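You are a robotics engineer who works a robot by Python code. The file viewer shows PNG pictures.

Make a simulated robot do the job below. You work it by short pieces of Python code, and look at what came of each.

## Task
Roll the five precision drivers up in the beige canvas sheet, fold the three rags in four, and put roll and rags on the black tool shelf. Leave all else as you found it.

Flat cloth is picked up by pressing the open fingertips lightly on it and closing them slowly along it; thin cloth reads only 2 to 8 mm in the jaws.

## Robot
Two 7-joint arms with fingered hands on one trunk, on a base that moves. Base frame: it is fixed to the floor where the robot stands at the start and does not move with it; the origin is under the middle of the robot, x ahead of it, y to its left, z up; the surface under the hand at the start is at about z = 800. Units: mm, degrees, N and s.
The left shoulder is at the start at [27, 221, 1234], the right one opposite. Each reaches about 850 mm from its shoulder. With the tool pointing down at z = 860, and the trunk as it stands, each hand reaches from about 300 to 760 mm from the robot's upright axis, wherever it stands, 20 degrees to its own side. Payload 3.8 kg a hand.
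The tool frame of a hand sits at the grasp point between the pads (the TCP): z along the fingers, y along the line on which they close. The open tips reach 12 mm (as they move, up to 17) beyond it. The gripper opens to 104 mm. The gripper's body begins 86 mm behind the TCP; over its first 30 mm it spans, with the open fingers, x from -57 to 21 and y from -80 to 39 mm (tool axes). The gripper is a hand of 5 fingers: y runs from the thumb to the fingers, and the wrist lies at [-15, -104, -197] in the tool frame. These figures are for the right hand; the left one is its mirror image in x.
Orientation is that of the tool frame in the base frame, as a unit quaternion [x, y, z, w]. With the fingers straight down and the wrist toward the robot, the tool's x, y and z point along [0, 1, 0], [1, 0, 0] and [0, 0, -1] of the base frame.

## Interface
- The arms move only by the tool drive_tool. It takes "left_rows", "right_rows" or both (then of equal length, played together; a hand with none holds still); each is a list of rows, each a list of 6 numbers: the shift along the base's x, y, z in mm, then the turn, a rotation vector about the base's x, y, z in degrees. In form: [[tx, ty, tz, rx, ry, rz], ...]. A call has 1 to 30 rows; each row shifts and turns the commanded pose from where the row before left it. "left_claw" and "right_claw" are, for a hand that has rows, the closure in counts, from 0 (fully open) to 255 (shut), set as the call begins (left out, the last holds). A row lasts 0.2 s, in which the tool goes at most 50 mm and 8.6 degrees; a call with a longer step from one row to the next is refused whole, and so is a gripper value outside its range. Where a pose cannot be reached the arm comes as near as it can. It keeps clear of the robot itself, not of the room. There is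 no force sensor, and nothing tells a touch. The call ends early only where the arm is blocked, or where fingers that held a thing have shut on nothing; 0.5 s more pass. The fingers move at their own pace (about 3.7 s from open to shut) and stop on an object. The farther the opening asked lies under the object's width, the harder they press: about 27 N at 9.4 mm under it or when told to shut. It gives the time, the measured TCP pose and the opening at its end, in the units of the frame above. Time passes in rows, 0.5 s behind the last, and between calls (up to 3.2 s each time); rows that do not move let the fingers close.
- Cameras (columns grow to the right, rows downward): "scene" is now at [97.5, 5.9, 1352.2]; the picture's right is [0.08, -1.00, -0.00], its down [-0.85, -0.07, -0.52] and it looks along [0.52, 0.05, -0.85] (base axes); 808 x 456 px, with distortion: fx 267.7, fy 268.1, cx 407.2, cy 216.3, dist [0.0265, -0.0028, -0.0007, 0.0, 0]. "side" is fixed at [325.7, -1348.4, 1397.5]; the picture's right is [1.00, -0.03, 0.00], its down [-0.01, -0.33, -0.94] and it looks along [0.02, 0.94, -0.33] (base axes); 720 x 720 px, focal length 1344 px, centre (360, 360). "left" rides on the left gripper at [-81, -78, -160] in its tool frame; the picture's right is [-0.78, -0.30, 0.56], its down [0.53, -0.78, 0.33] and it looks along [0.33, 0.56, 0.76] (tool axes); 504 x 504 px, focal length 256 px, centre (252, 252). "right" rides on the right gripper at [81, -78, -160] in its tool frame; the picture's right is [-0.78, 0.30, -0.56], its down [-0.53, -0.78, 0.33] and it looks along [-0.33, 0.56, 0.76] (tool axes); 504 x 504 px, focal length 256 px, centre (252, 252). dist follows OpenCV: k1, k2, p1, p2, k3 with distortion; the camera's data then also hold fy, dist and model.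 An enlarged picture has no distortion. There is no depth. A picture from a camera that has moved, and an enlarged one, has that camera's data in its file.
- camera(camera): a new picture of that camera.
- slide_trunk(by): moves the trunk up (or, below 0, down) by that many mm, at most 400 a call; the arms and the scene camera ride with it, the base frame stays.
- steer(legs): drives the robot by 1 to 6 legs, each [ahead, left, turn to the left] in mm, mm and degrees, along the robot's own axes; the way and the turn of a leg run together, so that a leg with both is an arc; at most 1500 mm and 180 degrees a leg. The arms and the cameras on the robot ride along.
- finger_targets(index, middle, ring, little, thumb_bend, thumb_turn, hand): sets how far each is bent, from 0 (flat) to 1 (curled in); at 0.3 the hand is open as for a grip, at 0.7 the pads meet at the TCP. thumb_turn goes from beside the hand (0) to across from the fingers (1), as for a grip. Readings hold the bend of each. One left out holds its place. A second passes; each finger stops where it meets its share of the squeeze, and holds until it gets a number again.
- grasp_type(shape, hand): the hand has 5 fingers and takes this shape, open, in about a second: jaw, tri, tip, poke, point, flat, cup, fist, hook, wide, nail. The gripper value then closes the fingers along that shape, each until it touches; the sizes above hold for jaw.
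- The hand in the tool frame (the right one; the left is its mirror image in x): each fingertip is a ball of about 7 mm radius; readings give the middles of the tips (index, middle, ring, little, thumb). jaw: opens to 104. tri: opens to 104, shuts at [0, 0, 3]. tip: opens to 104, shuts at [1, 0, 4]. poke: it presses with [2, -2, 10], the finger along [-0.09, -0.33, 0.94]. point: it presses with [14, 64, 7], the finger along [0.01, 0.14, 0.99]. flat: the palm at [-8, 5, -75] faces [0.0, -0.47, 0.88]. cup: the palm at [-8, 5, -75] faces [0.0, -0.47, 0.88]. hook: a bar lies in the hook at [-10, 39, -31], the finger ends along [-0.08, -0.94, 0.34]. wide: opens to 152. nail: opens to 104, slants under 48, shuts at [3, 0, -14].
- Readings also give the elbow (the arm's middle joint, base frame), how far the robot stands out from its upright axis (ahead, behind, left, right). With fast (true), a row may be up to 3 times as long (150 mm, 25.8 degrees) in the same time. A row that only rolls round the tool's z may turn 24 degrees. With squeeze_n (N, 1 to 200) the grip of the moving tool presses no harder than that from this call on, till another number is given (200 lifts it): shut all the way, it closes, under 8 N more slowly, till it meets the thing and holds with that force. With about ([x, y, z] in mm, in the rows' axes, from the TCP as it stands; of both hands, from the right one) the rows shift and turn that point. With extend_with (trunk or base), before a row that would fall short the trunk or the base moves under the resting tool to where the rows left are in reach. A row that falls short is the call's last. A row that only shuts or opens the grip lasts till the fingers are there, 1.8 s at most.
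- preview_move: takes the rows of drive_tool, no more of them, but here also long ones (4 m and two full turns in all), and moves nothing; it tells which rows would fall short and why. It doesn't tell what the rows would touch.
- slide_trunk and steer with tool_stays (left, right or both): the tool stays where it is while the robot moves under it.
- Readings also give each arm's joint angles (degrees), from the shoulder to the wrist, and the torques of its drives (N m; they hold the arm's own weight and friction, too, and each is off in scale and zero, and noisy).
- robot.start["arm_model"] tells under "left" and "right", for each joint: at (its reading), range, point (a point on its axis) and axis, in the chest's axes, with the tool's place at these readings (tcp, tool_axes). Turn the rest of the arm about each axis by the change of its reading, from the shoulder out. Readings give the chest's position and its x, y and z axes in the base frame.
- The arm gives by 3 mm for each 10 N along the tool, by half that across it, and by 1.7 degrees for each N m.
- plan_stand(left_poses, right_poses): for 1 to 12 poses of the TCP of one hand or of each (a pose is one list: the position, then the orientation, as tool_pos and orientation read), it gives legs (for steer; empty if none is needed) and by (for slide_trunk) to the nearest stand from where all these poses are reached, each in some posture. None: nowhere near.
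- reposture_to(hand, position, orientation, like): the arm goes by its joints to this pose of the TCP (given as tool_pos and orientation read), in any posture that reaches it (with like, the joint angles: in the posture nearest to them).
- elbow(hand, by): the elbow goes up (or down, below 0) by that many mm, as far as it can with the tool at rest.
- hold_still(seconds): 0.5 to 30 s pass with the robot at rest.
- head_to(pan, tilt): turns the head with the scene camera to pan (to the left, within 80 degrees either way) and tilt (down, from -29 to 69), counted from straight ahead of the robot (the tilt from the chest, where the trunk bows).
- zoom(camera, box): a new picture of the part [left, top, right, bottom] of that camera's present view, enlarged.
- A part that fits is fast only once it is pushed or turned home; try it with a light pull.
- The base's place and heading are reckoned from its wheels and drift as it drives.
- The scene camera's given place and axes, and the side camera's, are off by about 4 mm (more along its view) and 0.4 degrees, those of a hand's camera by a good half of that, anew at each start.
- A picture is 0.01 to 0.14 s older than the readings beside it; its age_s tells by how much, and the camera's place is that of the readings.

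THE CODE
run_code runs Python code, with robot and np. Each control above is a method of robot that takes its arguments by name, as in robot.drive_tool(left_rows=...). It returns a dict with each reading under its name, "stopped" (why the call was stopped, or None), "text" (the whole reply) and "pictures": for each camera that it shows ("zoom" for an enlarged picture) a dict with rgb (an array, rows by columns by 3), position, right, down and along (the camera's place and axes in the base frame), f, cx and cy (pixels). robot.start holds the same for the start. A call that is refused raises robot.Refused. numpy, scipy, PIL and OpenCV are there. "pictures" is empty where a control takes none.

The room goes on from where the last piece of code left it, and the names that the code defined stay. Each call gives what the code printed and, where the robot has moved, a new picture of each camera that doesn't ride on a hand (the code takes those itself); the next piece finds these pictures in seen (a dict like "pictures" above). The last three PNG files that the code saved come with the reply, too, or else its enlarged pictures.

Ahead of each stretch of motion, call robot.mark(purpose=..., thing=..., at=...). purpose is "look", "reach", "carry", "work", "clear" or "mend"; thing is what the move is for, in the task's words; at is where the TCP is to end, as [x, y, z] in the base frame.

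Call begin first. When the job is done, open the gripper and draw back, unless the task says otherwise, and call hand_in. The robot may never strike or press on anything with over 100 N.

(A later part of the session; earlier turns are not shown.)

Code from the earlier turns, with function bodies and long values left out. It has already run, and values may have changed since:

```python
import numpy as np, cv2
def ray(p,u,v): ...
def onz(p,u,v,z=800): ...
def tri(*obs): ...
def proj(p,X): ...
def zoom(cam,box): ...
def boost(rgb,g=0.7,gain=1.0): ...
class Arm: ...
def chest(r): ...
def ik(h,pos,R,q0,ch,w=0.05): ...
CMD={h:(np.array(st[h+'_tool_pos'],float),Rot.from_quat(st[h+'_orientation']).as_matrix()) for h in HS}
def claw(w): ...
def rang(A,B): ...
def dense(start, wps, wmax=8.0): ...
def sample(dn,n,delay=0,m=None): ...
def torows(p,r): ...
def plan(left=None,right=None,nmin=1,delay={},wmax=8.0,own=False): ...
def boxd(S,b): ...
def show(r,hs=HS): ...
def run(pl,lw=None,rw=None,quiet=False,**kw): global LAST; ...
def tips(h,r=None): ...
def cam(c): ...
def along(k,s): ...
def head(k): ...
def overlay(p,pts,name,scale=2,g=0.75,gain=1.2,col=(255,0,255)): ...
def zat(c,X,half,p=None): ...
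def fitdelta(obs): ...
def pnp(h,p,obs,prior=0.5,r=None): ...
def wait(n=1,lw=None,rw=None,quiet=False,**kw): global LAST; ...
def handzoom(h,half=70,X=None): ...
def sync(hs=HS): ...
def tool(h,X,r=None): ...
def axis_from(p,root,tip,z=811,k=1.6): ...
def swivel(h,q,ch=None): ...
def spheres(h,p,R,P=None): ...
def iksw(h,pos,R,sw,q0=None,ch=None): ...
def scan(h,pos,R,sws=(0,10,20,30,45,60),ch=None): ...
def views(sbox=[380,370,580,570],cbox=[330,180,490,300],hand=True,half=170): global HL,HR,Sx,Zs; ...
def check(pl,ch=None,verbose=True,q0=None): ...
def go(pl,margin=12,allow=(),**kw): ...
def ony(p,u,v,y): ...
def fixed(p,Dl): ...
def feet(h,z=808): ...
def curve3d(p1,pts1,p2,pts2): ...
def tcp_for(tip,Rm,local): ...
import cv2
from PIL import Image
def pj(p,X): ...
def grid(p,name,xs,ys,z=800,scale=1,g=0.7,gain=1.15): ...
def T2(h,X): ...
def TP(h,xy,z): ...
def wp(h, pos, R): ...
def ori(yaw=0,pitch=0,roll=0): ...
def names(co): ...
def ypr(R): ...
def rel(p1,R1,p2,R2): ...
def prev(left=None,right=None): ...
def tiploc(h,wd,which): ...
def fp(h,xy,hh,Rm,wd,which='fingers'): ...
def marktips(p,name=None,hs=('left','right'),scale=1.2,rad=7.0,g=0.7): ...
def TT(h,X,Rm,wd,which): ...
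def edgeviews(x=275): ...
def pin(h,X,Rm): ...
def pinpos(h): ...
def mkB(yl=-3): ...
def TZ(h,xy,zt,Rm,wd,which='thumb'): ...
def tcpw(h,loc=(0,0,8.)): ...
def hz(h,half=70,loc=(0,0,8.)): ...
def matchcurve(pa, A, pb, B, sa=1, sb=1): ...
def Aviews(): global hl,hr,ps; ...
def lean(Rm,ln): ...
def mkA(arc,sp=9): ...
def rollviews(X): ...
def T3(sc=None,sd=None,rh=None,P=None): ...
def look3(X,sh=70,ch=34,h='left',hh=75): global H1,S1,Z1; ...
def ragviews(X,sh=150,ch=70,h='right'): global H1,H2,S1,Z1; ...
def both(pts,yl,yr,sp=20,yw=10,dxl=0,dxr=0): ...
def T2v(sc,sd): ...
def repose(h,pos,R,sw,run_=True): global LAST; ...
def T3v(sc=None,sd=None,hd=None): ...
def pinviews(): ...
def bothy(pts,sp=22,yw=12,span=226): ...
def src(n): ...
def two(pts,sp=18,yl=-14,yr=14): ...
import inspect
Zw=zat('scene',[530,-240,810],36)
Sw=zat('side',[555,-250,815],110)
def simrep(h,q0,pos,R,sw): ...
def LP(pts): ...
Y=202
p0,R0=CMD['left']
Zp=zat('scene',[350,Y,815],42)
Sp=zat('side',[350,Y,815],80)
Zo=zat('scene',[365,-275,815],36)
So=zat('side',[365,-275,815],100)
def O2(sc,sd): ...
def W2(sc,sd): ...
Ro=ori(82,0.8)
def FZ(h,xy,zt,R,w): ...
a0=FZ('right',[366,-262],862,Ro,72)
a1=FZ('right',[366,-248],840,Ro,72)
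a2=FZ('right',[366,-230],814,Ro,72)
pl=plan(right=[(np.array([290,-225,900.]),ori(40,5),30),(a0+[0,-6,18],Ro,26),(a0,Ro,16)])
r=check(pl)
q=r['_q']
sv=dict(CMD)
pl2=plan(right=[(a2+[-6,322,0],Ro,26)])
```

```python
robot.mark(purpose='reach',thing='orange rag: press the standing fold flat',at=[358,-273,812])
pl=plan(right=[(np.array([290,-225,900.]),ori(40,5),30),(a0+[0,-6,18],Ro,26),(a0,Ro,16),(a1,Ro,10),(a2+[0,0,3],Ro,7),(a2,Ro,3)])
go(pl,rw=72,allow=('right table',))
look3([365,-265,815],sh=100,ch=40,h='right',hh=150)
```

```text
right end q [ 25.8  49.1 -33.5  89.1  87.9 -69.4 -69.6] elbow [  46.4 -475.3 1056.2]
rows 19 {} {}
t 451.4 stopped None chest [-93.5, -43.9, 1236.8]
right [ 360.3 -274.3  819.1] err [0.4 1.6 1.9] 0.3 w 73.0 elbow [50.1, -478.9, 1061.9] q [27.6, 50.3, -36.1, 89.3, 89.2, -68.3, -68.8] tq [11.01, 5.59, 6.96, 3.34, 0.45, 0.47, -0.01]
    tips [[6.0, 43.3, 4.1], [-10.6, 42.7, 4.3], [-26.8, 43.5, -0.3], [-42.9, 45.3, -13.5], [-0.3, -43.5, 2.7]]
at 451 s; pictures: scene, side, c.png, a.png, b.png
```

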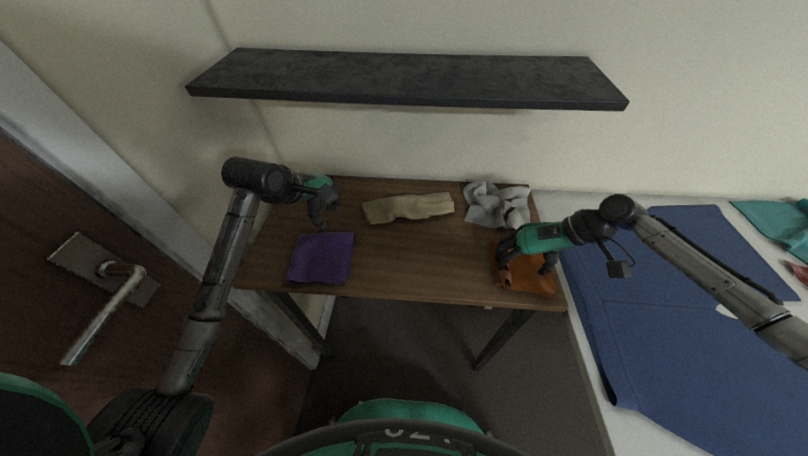

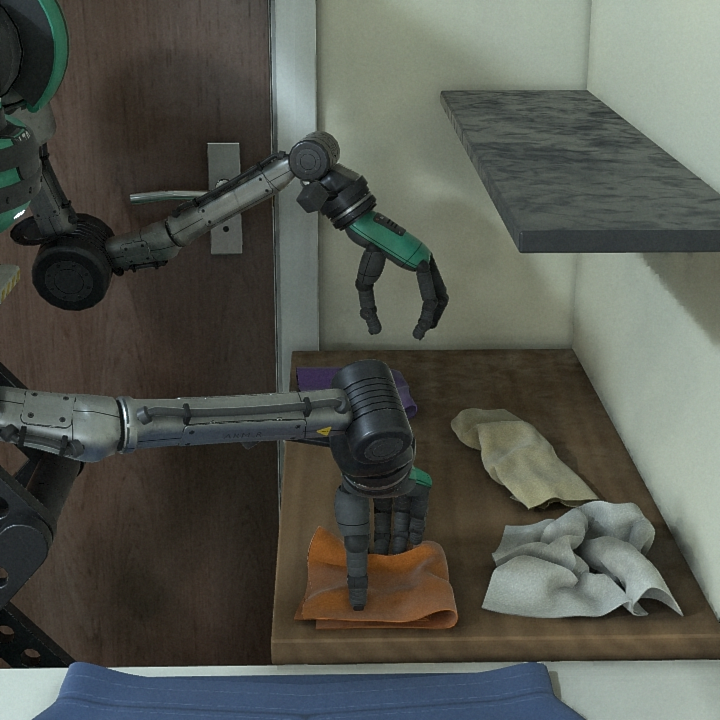

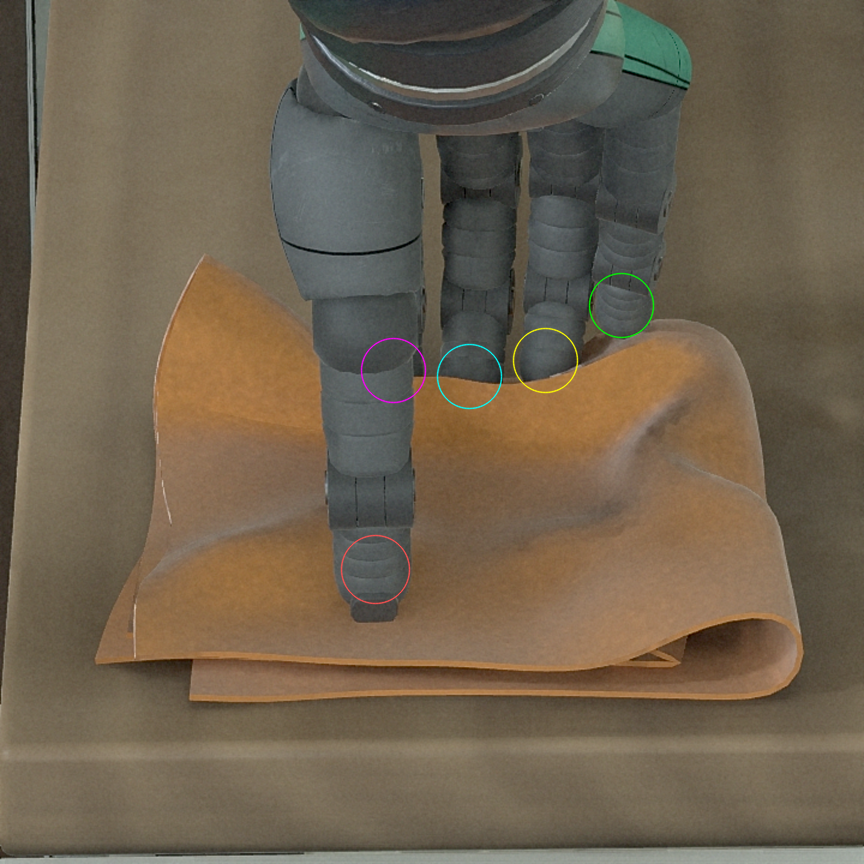

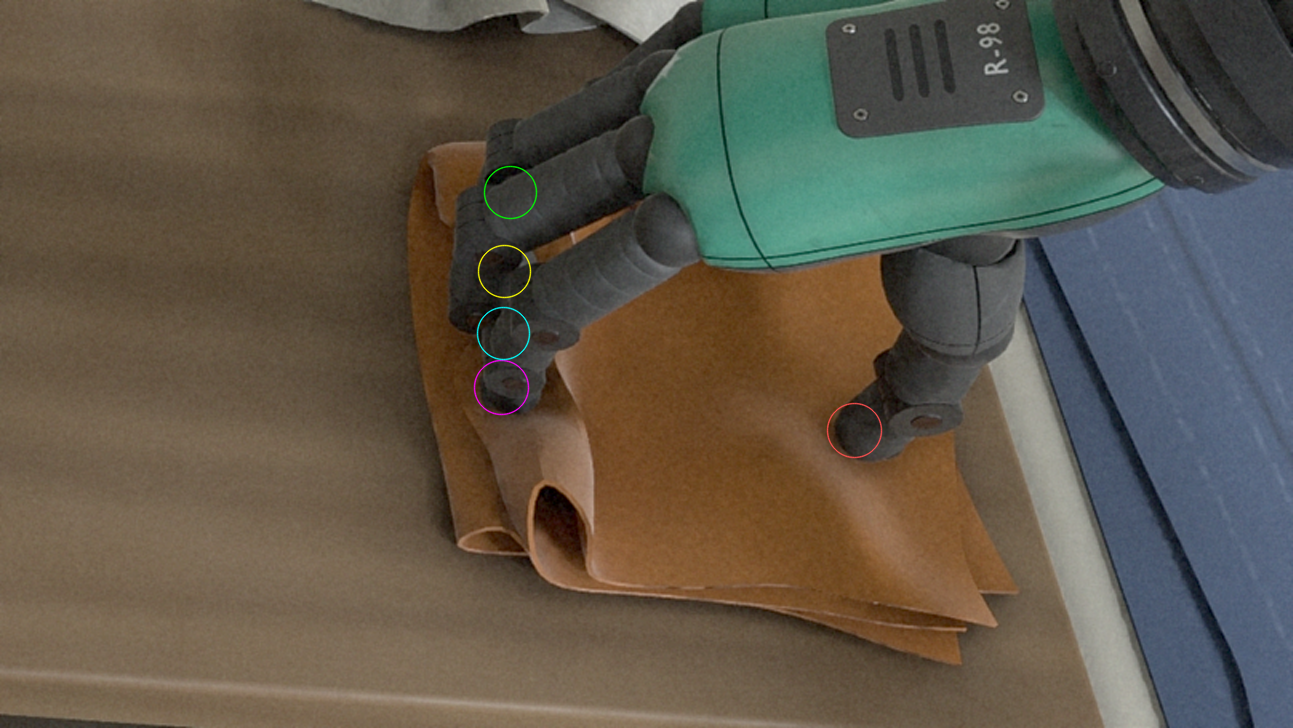

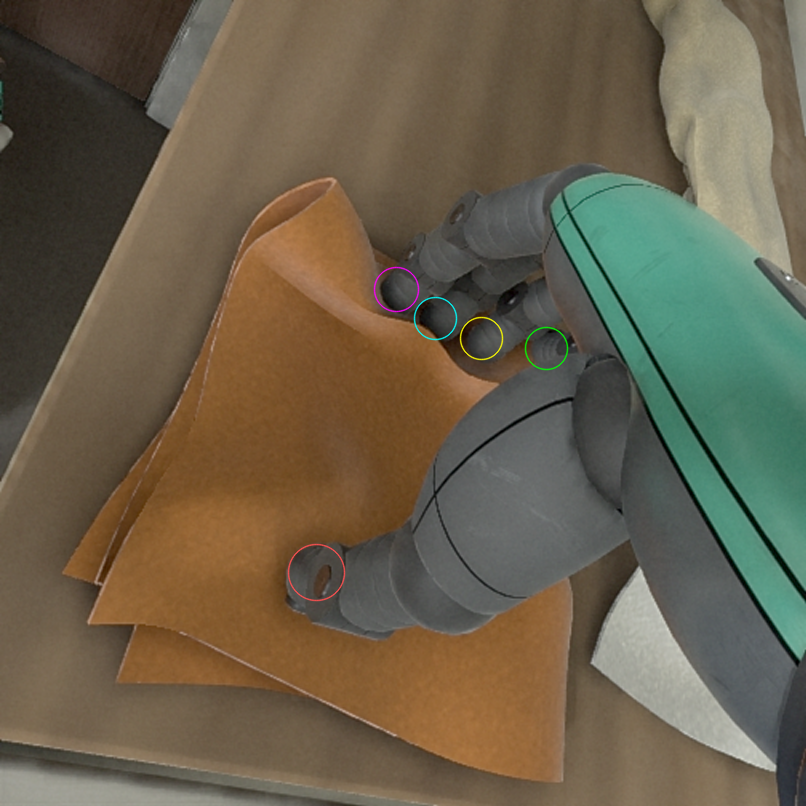

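```python
robot.mark(purpose='carry',thing='orange rag: slide aside to free the white rag',at=[354,42,812])
pl=plan(right=[(a2+[0,4,-1.5],Ro,4),(a2+[-3,150,-1.5],Ro,22)])
go(pl,allow=('right table',))
marktips(zat('scene',[365,-130,815],50),'a.png',scale=1.4)
```

```text
right end q [ 32.6  35.9 -45.8  93.5  73.1 -64.7 -50.3] elbow [  85.1 -419.3 1027.4]
rows 9 {} {}
t 453.6 stopped None chest [-93.7, -44.0, 1236.5]
right [ 357.3 -124.4  819.1] err [0.4 1.5 3.4] 0.4 w 69.8 elbow [89.1, -420.0, 1029.8] q [33.7, 36.2, -46.8, 93.8, 73.2, -64.8, -49.1] tq [10.91, 1.39, 5.05, 3.62, 0.33, 0.45, 0.07]
    tips [[6.4, 42.0, 3.8], [-10.9, 41.6, 3.9], [-28.0, 39.4, 0.2], [-42.7, 41.5, -11.8], [0.0, -42.4, 2.4]]
at 454 s; pictures: scene, side, a.png
```

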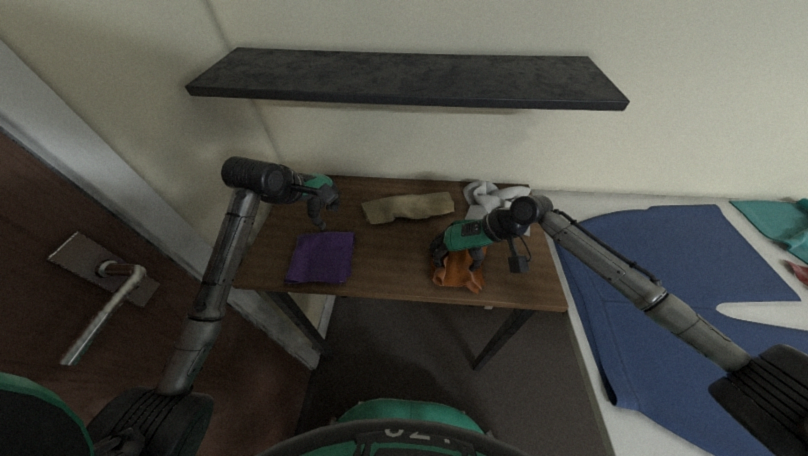

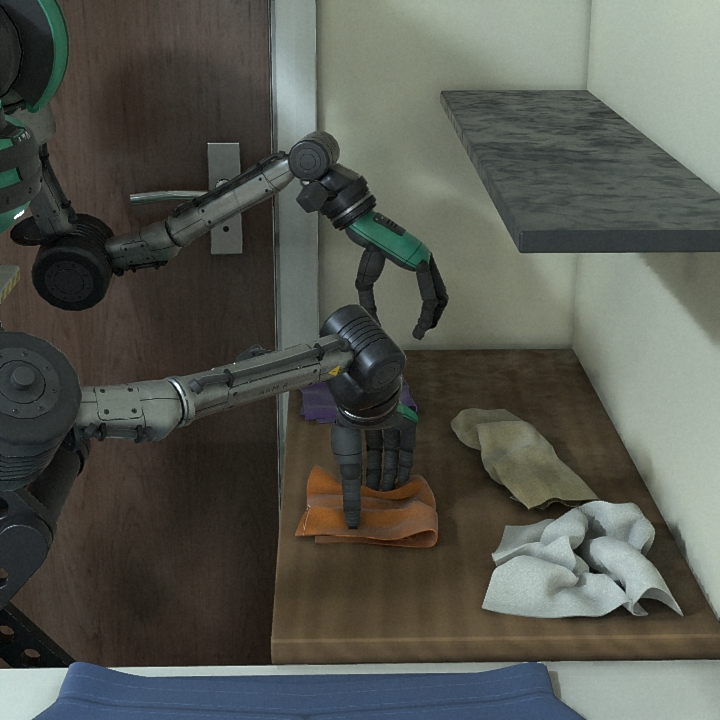

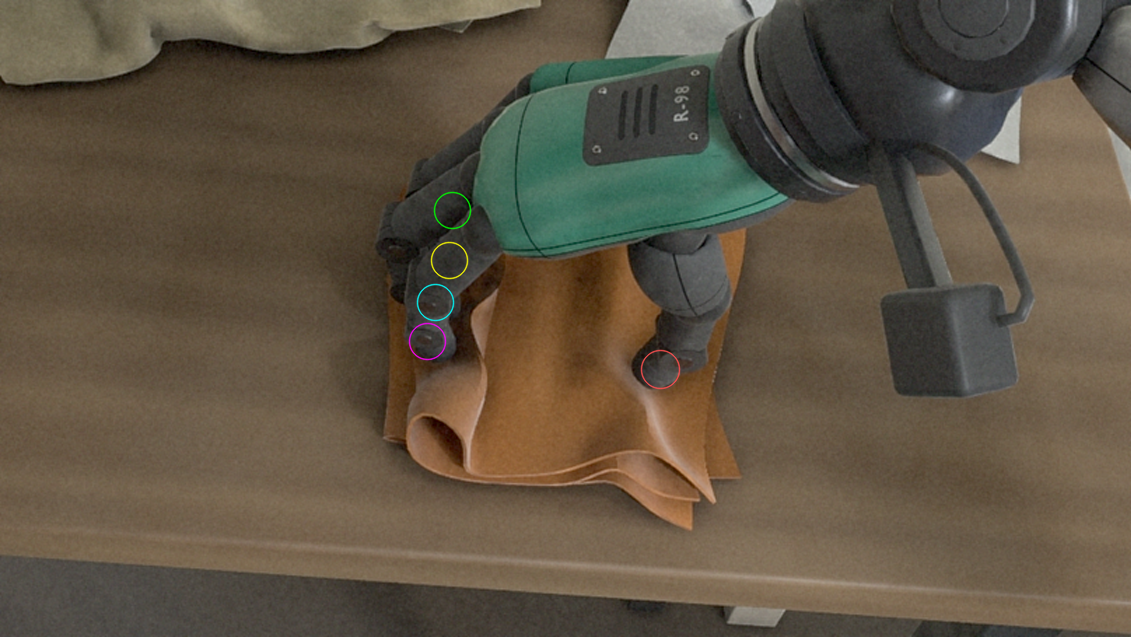

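```python
pl=plan(right=[(a2+[-6,312,-1.2],Ro,20)])
go(pl,rw=82,allow=('right table',))
look3([360,50,815],sh=100,ch=44,h='right',hh=150)
```

```text
right end q [ 39.9  14.4 -56.3  83.2  58.6 -62.3 -36.1] elbow [ 130.9 -314.4 1012. ]
rows 10 {} {}
t 456.6 stopped None chest [-93.7, -44.2, 1236.5]
right [354.1  37.4 818.7] err [0.2 1.3 2.7] 0.7 w 82.0 elbow [133.1, -312.0, 1013.0] q [40.3, 14.0, -56.2, 83.2, 58.3, -63.3, -35.4] tq [12.45, -3.27, 5.14, 4.67, 0.39, 0.67, 0.09]
    tips [[5.7, 48.4, 4.0], [-10.4, 48.3, 3.5], [-27.9, 48.1, 0.1], [-43.6, 49.5, -15.0], [-0.2, -50.4, 3.2]]
at 457 s; pictures: scene, side, c.png, a.png, b.png
```

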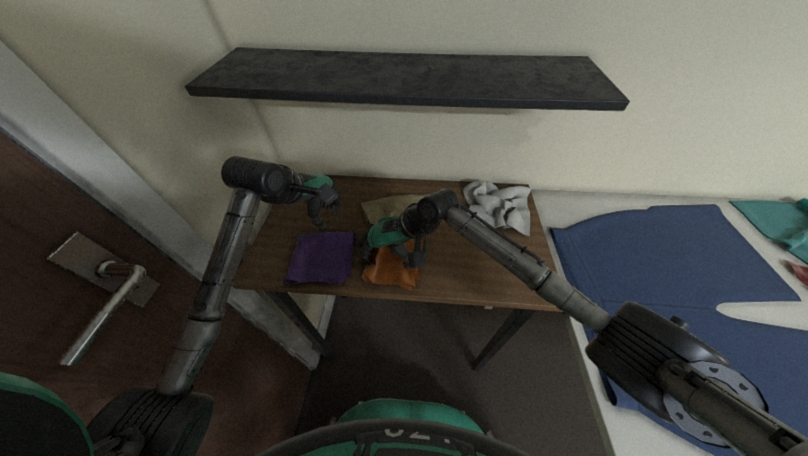

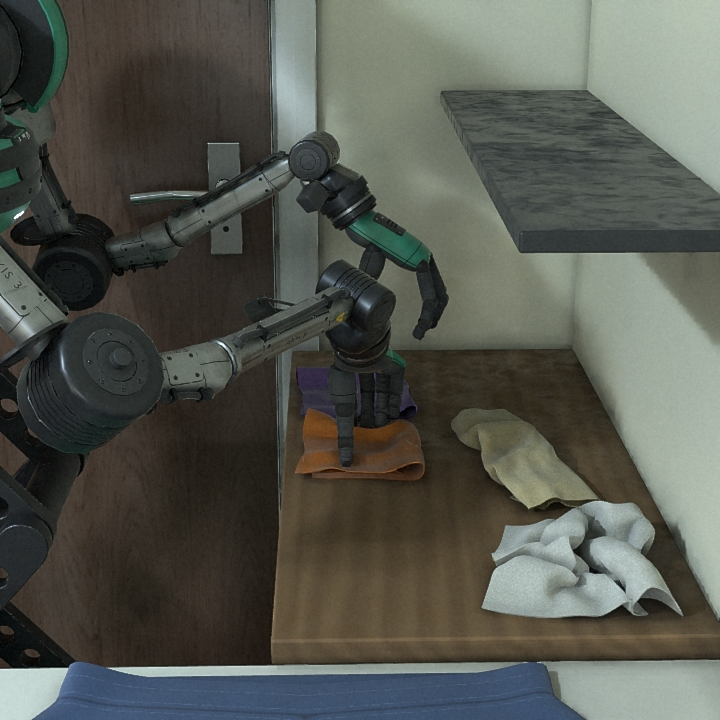

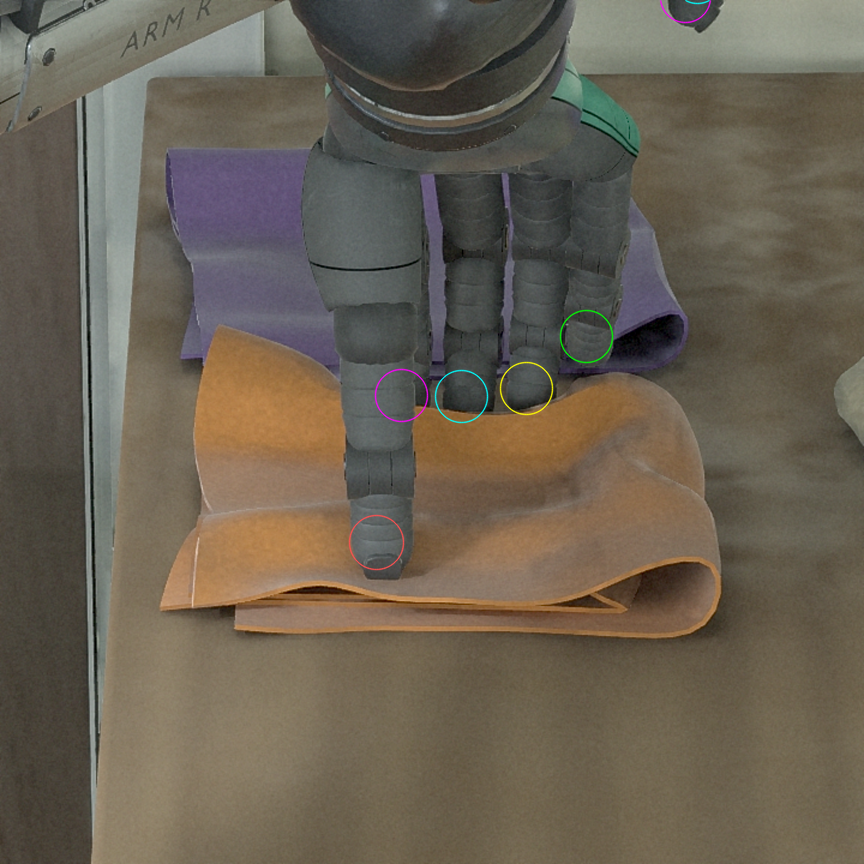

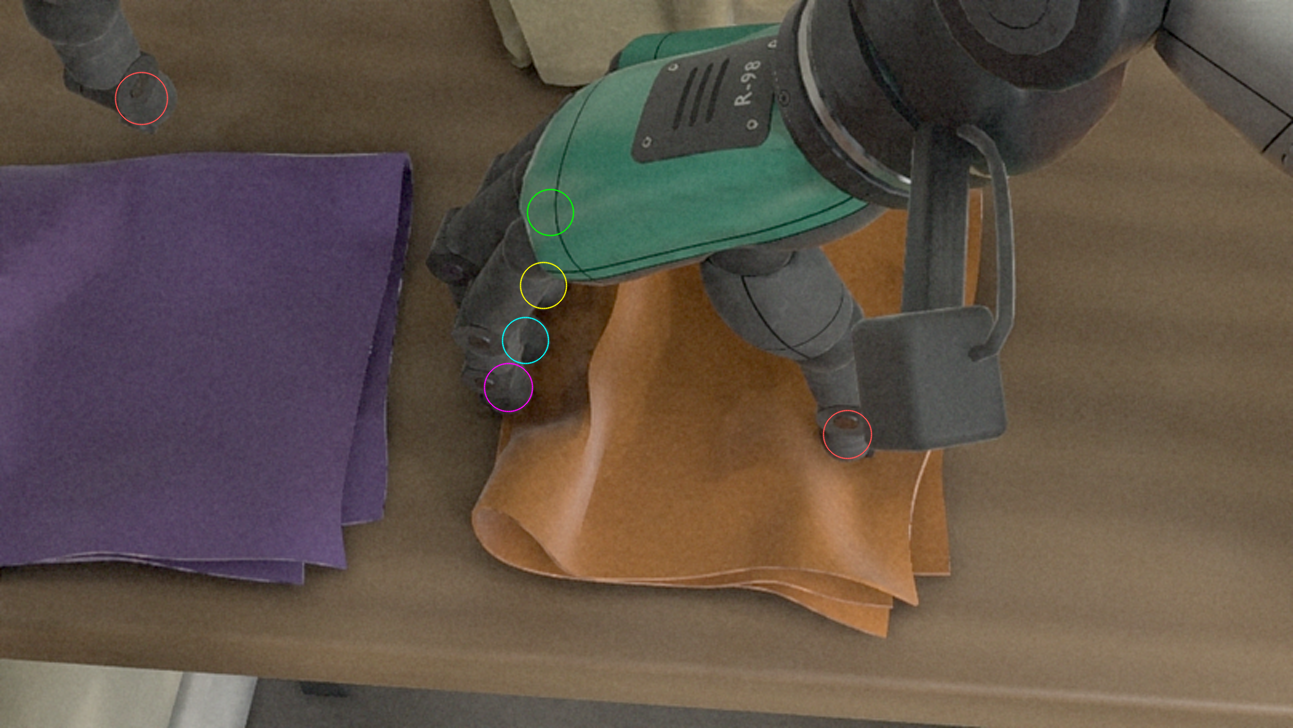

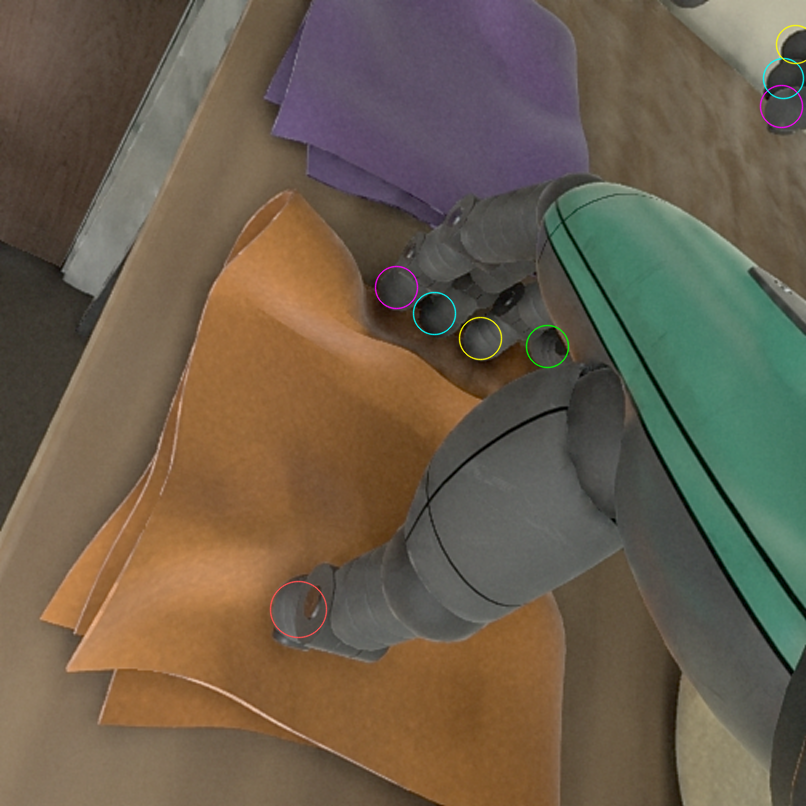

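```python
RL=ori(-46,-6);RR=ori(12,-6)
FLw=np.array([514,-178.]);FRw=np.array([485,-305.])
gl=FZ('left',FLw,811,RL,24);gr=FZ('right',FRw,811,RR,24)
p0,R0=CMD['right']
pl=plan(right=[(p0+[0,0,45],R0,16),(np.array([400,-150,900.]),ori(50,-2),36),(gr+[-15,5,65],ori(18,-5),36),(gr+[0,0,30],RR,18)],
        left=[(np.array([425,120,915.]),ori(-18,-2),20),(np.array([460,-40,905.]),ori(-36,-4),32),(gl+[-8,15,60],RL,30),(gl+[0,0,30],RL,18)],delay={'left':3})
r=check(pl)
```

```text
left end q [ 54.9 -19.4 -28.9  36.3  19.4 -59.4 -15.6] elbow [ 174.2   66.  1086.1]
right end q [ 32.2  41.3 -31.9  88.7  42.5 -64.5  11.5] elbow [  78.  -446.5 1045. ]
rows 18 {'left lever': (38, 16, 4), 'left shelf': (8, 11, 15), 'hands': (-3, (14, 14), 18)} {'q2': (np.float64(-19.4), 18)}
at 457 s; pictures: none, as the robot has not moved
```

```python
RL=ori(-30,-6);RR=ori(14,-6)
gl=FZ('left',FLw,811,RL,24);gr=FZ('right',FRw,811,RR,24)
for sw in (0,10,20,30): print(sw,iksw('left',gl,RL,sw))
pl=plan(right=[(p0+[0,0,45],R0,16),(np.array([400,-150,895.]),ori(50,-2),36),(gr+[-15,5,55],ori(20,-5),36),(gr+[0,0,22],RR,16)],
        left=[(np.array([425,120,912.]),ori(-16,-2),20),(np.array([440,0,900.]),ori(-24,-4),24)],delay={'left':4})
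r=check(pl)
```

```text
0 (array([ 50.8, -24.5, -20.9,  33.7,  -1.2, -54.7,   2.3]), np.float64(3.200110637850418e-12), array([ 157.2,   45.6, 1077.9]))
10 (array([ 52.2, -21.8, -29.8,  33.7,   6.5, -54.6,   5.7]), np.float64(1.6883751949134057e-12), array([ 163.1,   54.5, 1078.8]))
20 (array([ 54. , -19.2, -38.7,  33.7,  14.2, -54.1,   9. ]), np.float64(7.864005537920061e-13), array([ 169.4,   62.8, 1081.4]))
30 (array([ 56.2, -17. , -47.6,  33.7,  21.9, -53.3,  12.2]), np.float64(5.810040003548123e-12), array([ 175.8,   70.2, 1085.6]))
left end q [ 26.9   2.6 -22.7  97.3  11.4 -84.7   1.9] elbow [ 87.9 178.6 977.3]
right end q [ 32.   41.1 -32.2  87.3  43.8 -63.1   8.6] elbow [  77.8 -445.8 1044.2]
rows 17 {'left lever': (39, 16, 5)} {'q2': (np.float64(2.6), 17)}
at 457 s; pictures: none, as the robot has not moved
```

```python
robot.mark(purpose='reach',thing='white rag: near right corner',at=[466,-310,828])
pl=plan(right=[(p0+[0,0,45],R0,16),(np.array([400,-150,895.]),ori(50,-2),36),(gr+[-15,5,55],ori(20,-5),36),(gr+[0,0,16],RR,14)],
        left=[(np.array([425,120,912.]),ori(-16,-2),20),(np.array([430,0,895.]),ori(-24,-4),24)],delay={'left':4})
go(pl,rw=24,lw=24)
look3([490,-290,810],sh=70,ch=30,h='right',hh=100)
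```

```text
left end q [ 24.9   3.1 -23.1  99.3  11.  -84.7   2.3] elbow [ 78.8 180.8 972.5]
right end q [ 31.8  40.8 -32.4  86.6  43.5 -62.3   8.4] elbow [  77.4 -444.5 1042.7]
rows 18 {'left lever': (39, 16, 5)} {'q2': (np.float64(3.1), 18)}
t 460.7 stopped None chest [-93.2, -43.9, 1236.2]
left [430.   -0.  895.4] err [-0.  -0.   0.4] 0.4 w 24.1 elbow [94.8, 220.0, 985.0] q [29.2, 11.5, -30.9, 99.7, 17.8, -82.7, 10.7] tq [11.95, -1.58, 2.98, 6.02, -0.1, 0.71, -0.02]
    tips [[-6.3, 19.1, 3.6], [11.3, 20.2, 4.7], [27.8, 18.3, -0.3], [43.4, 22.0, -12.0], [-0.2, -20.2, 3.1]]
right [ 468.7 -308.7  833.5] err [0.3 1.5 0.7] 0.4 w 21.6 elbow [78.1, -443.8, 1042.9] q [32.0, 40.9, -32.6, 86.7, 43.7, -62.5, 8.8] tq [14.0, 4.63, 7.02, 4.65, -0.06, 0.84, 0.08]
    tips [[6.7, 19.4, 3.9], [-10.4, 19.7, 3.7], [-26.9, 20.3, 0.8], [-43.5, 22.2, -11.9], [-0.1, -20.5, 2.5]]
at 461 s; pictures: scene, side, c.png, a.png, b.png
```

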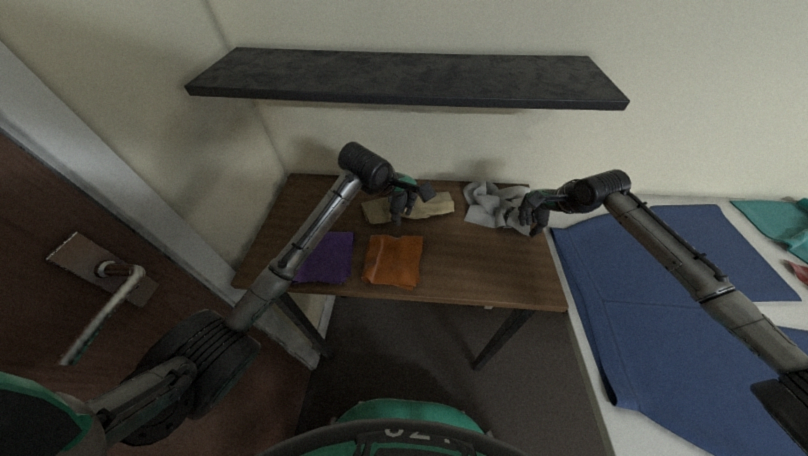

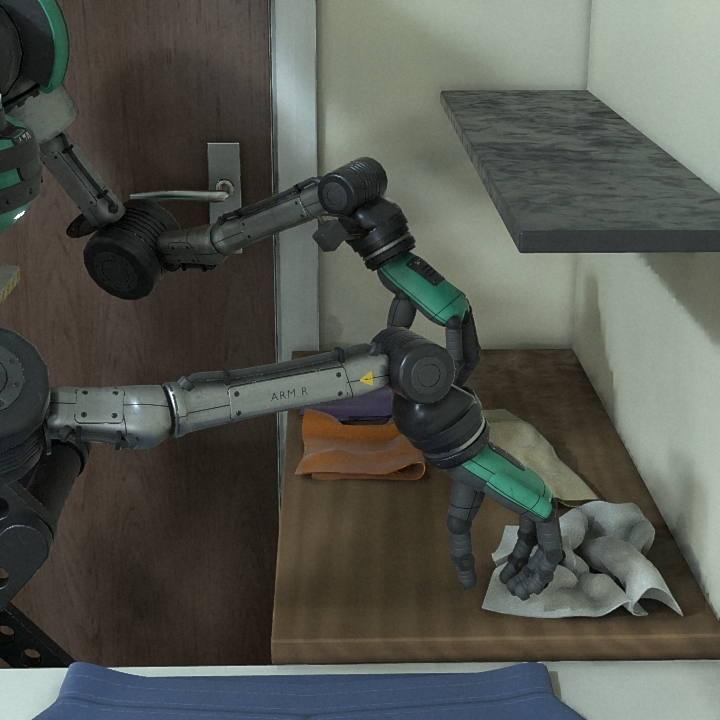

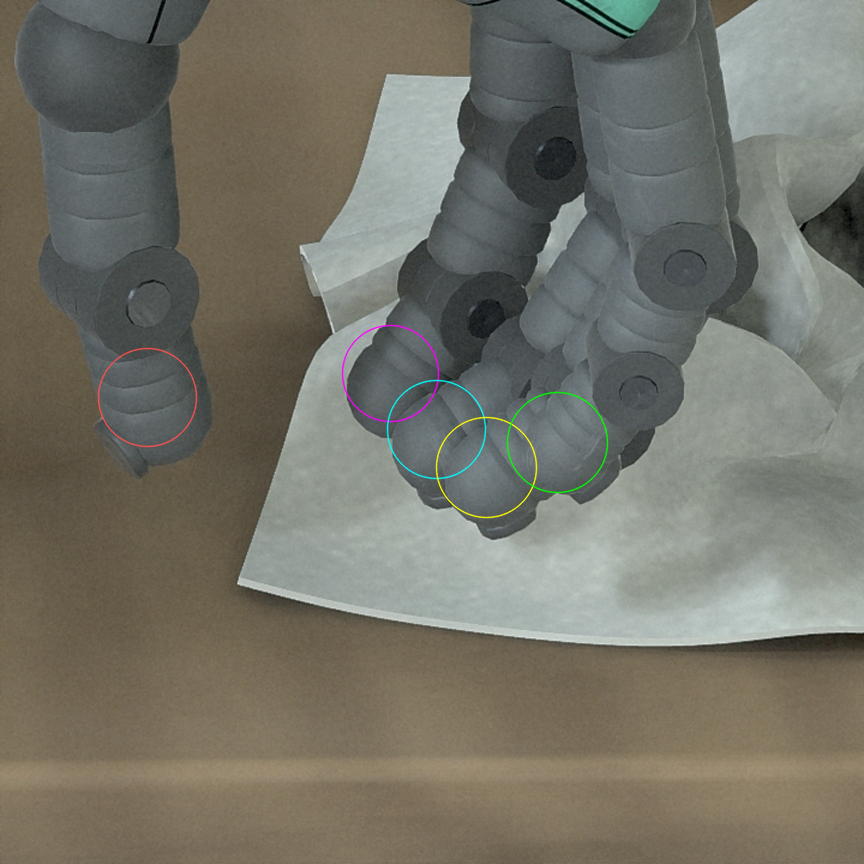

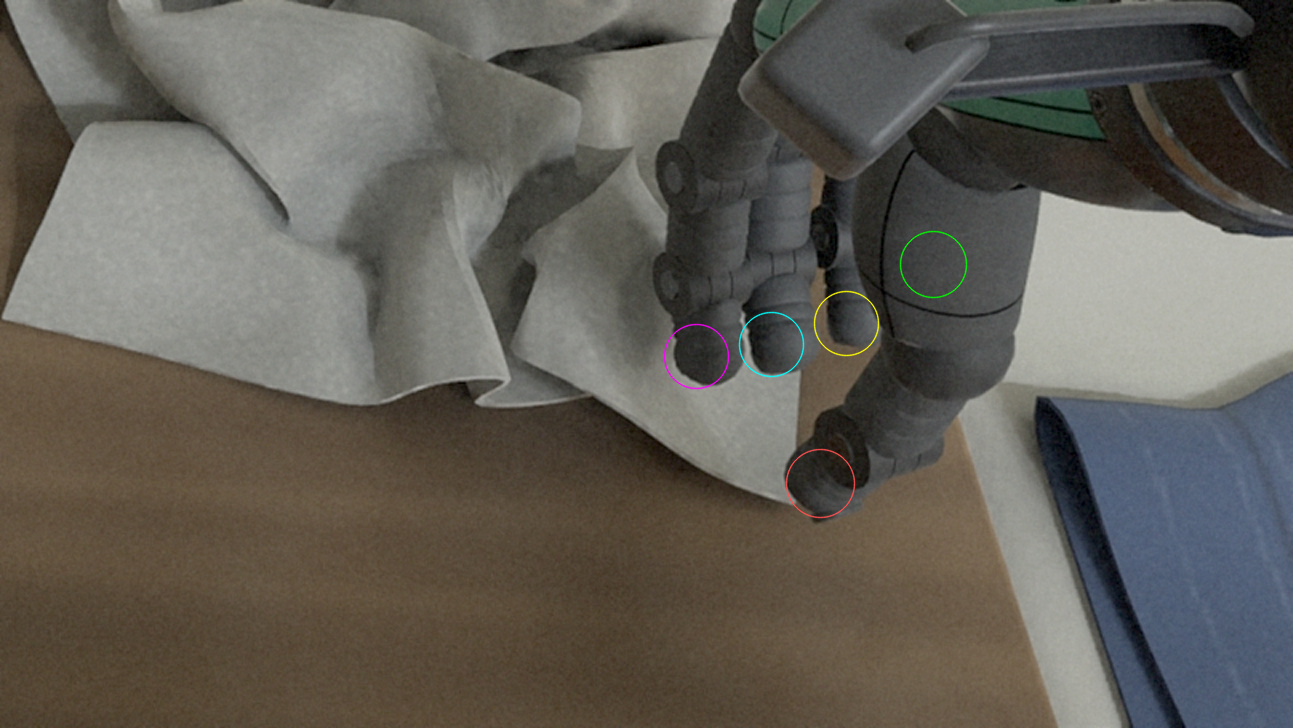

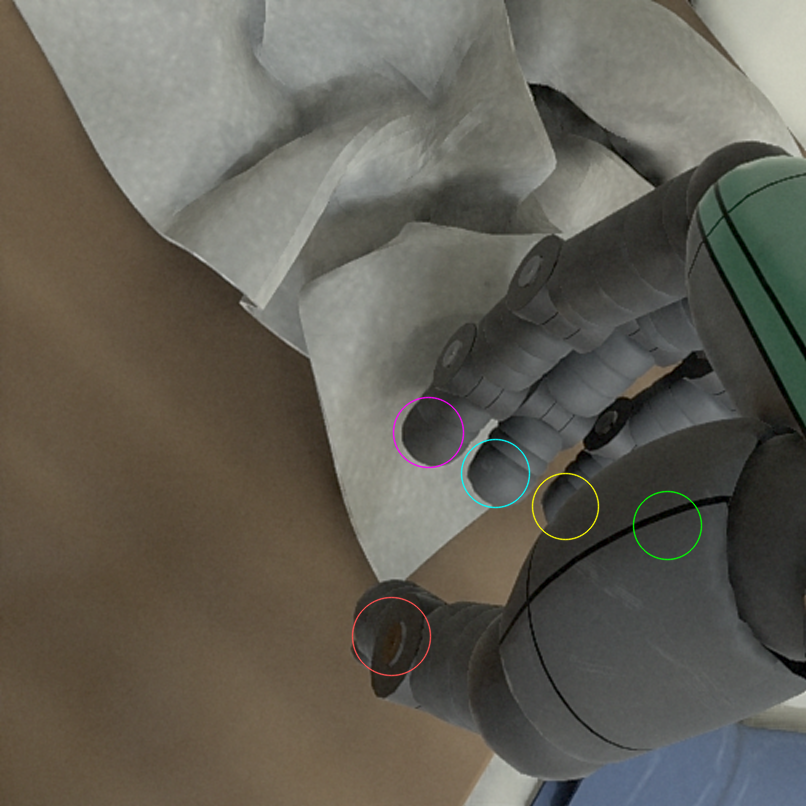

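```python
robot.mark(purpose='work',thing='white rag: draw the near corners to the table edge',at=[378,-314,811])
gr=FZ('right',[485,-304],810.8,RR,22)
pl=plan(right=[(gr+[0,0,4],RR,6),(gr,RR,3)]);go(pl,allow=('right table',))
gl=FZ('left',FLw,811,RL,24)
pl=plan(right=[(gr+[-4,0,0],RR,4),(gr+[-90,-6,0],RR,12)],left=[(gl+[-30,55,62],ori(-28,-5),24),(gl+[-8,4,30],RL,16)],delay={'left':2})
r=check(pl)
print(robot.preview_move(**{h+'_rows':torows(h,*pl[h]) if False else None for h in ()}) if False else '')
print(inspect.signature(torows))
```

```text
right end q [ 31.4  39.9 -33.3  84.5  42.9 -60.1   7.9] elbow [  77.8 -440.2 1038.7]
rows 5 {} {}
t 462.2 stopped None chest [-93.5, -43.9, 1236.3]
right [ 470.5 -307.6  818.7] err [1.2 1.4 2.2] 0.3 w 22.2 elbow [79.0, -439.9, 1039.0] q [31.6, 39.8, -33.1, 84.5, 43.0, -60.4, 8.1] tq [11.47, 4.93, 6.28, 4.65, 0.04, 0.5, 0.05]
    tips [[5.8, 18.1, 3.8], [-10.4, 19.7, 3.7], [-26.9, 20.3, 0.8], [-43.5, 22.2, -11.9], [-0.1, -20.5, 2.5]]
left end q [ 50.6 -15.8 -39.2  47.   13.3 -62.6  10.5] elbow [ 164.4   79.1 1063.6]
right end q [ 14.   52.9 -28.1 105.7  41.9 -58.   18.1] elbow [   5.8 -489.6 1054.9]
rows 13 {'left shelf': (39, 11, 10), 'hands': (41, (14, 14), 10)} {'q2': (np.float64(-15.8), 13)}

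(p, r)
at 462 s; pictures: scene, side
```

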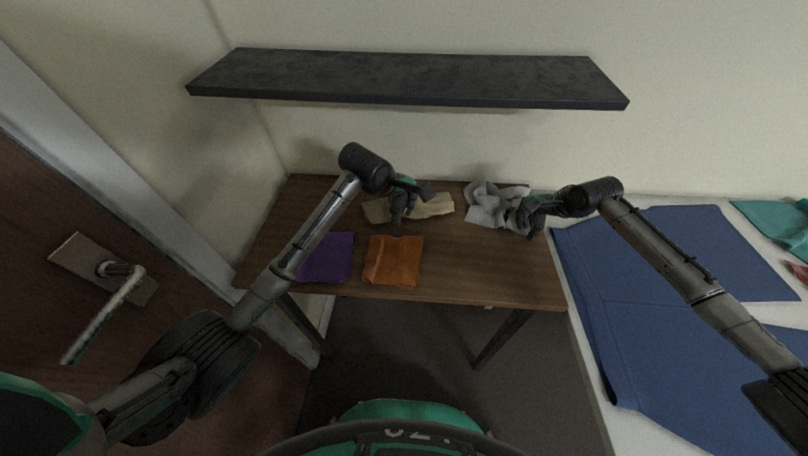

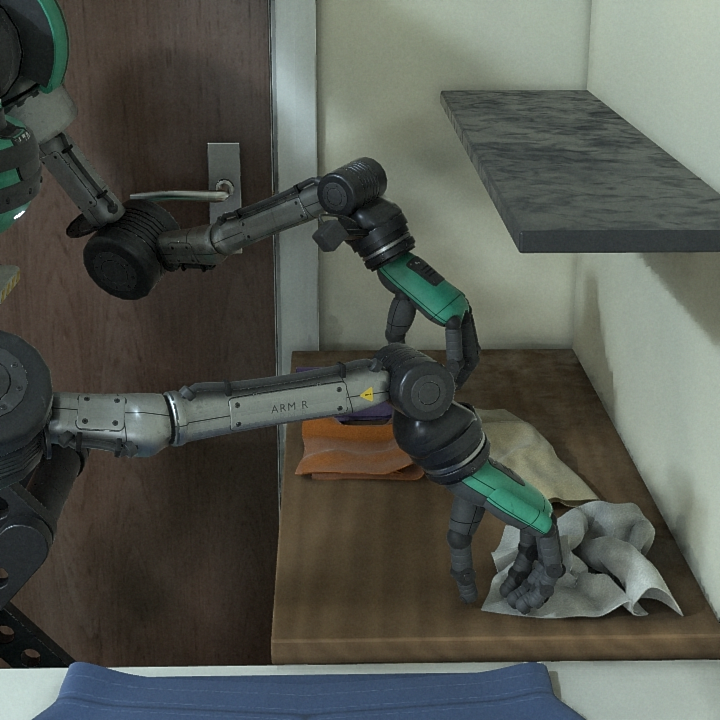

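```python
pl=plan(right=[(gr+[-4,0,-0.4],RR,4),(gr+[-90,-6,-0.4],RR,12)],left=[(gl+[-36,55,62],ori(-28,-5),24),(gl+[-18,8,34],RL,16)],delay={'left':2})
go(pl,allow=('right table',))
ragviews([470,-230,815],sh=150,ch=52)
```

```text
left end q [ 47.9 -14.  -39.9  53.2  12.8 -65.6  11.3] elbow [ 158.1   87.9 1051.3]
right end q [ 14.   52.8 -28.1 105.7  41.9 -58.   18.1] elbow [   5.7 -489.5 1054.7]
rows 13 {'hands': (38, (14, 14), 11), 'left shelf': (44, 11, 10)} {'q2': (np.float64(-14.0), 13)}
t 465.3 stopped None chest [-93.0, -44.0, 1236.0]
left [ 479.5 -172.8  850.8] err [-0.2 -0.2 -0. ] 0.4 w 24.1 elbow [189.0, 119.0, 1078.1] q [57.8, -6.3, -61.5, 53.1, 31.8, -61.8, 22.6] tq [15.77, -4.51, 4.42, 5.19, -0.11, 0.65, -0.08]
    tips [[-6.3, 19.1, 3.6], [11.3, 20.2, 4.7], [27.8, 18.3, -0.3], [43.4, 22.0, -12.0], [-0.2, -20.2, 3.1]]
right [ 380.8 -313.6  818.7] err [1.5 1.4 2.6] 0.3 w 22.5 elbow [7.9, -491.9, 1059.1] q [14.9, 53.8, -29.3, 106.1, 42.3, -57.5, 19.3] tq [6.96, 7.08, 5.86, 3.79, 0.05, 0.13, 0.02]
    tips [[6.1, 19.0, 3.7], [-10.4, 19.7, 3.7], [-26.9, 20.3, 0.8], [-43.5, 22.2, -11.9], [-0.1, -20.5, 2.5]]
at 465 s; pictures: scene, side, c.png, a.png, b.png
```

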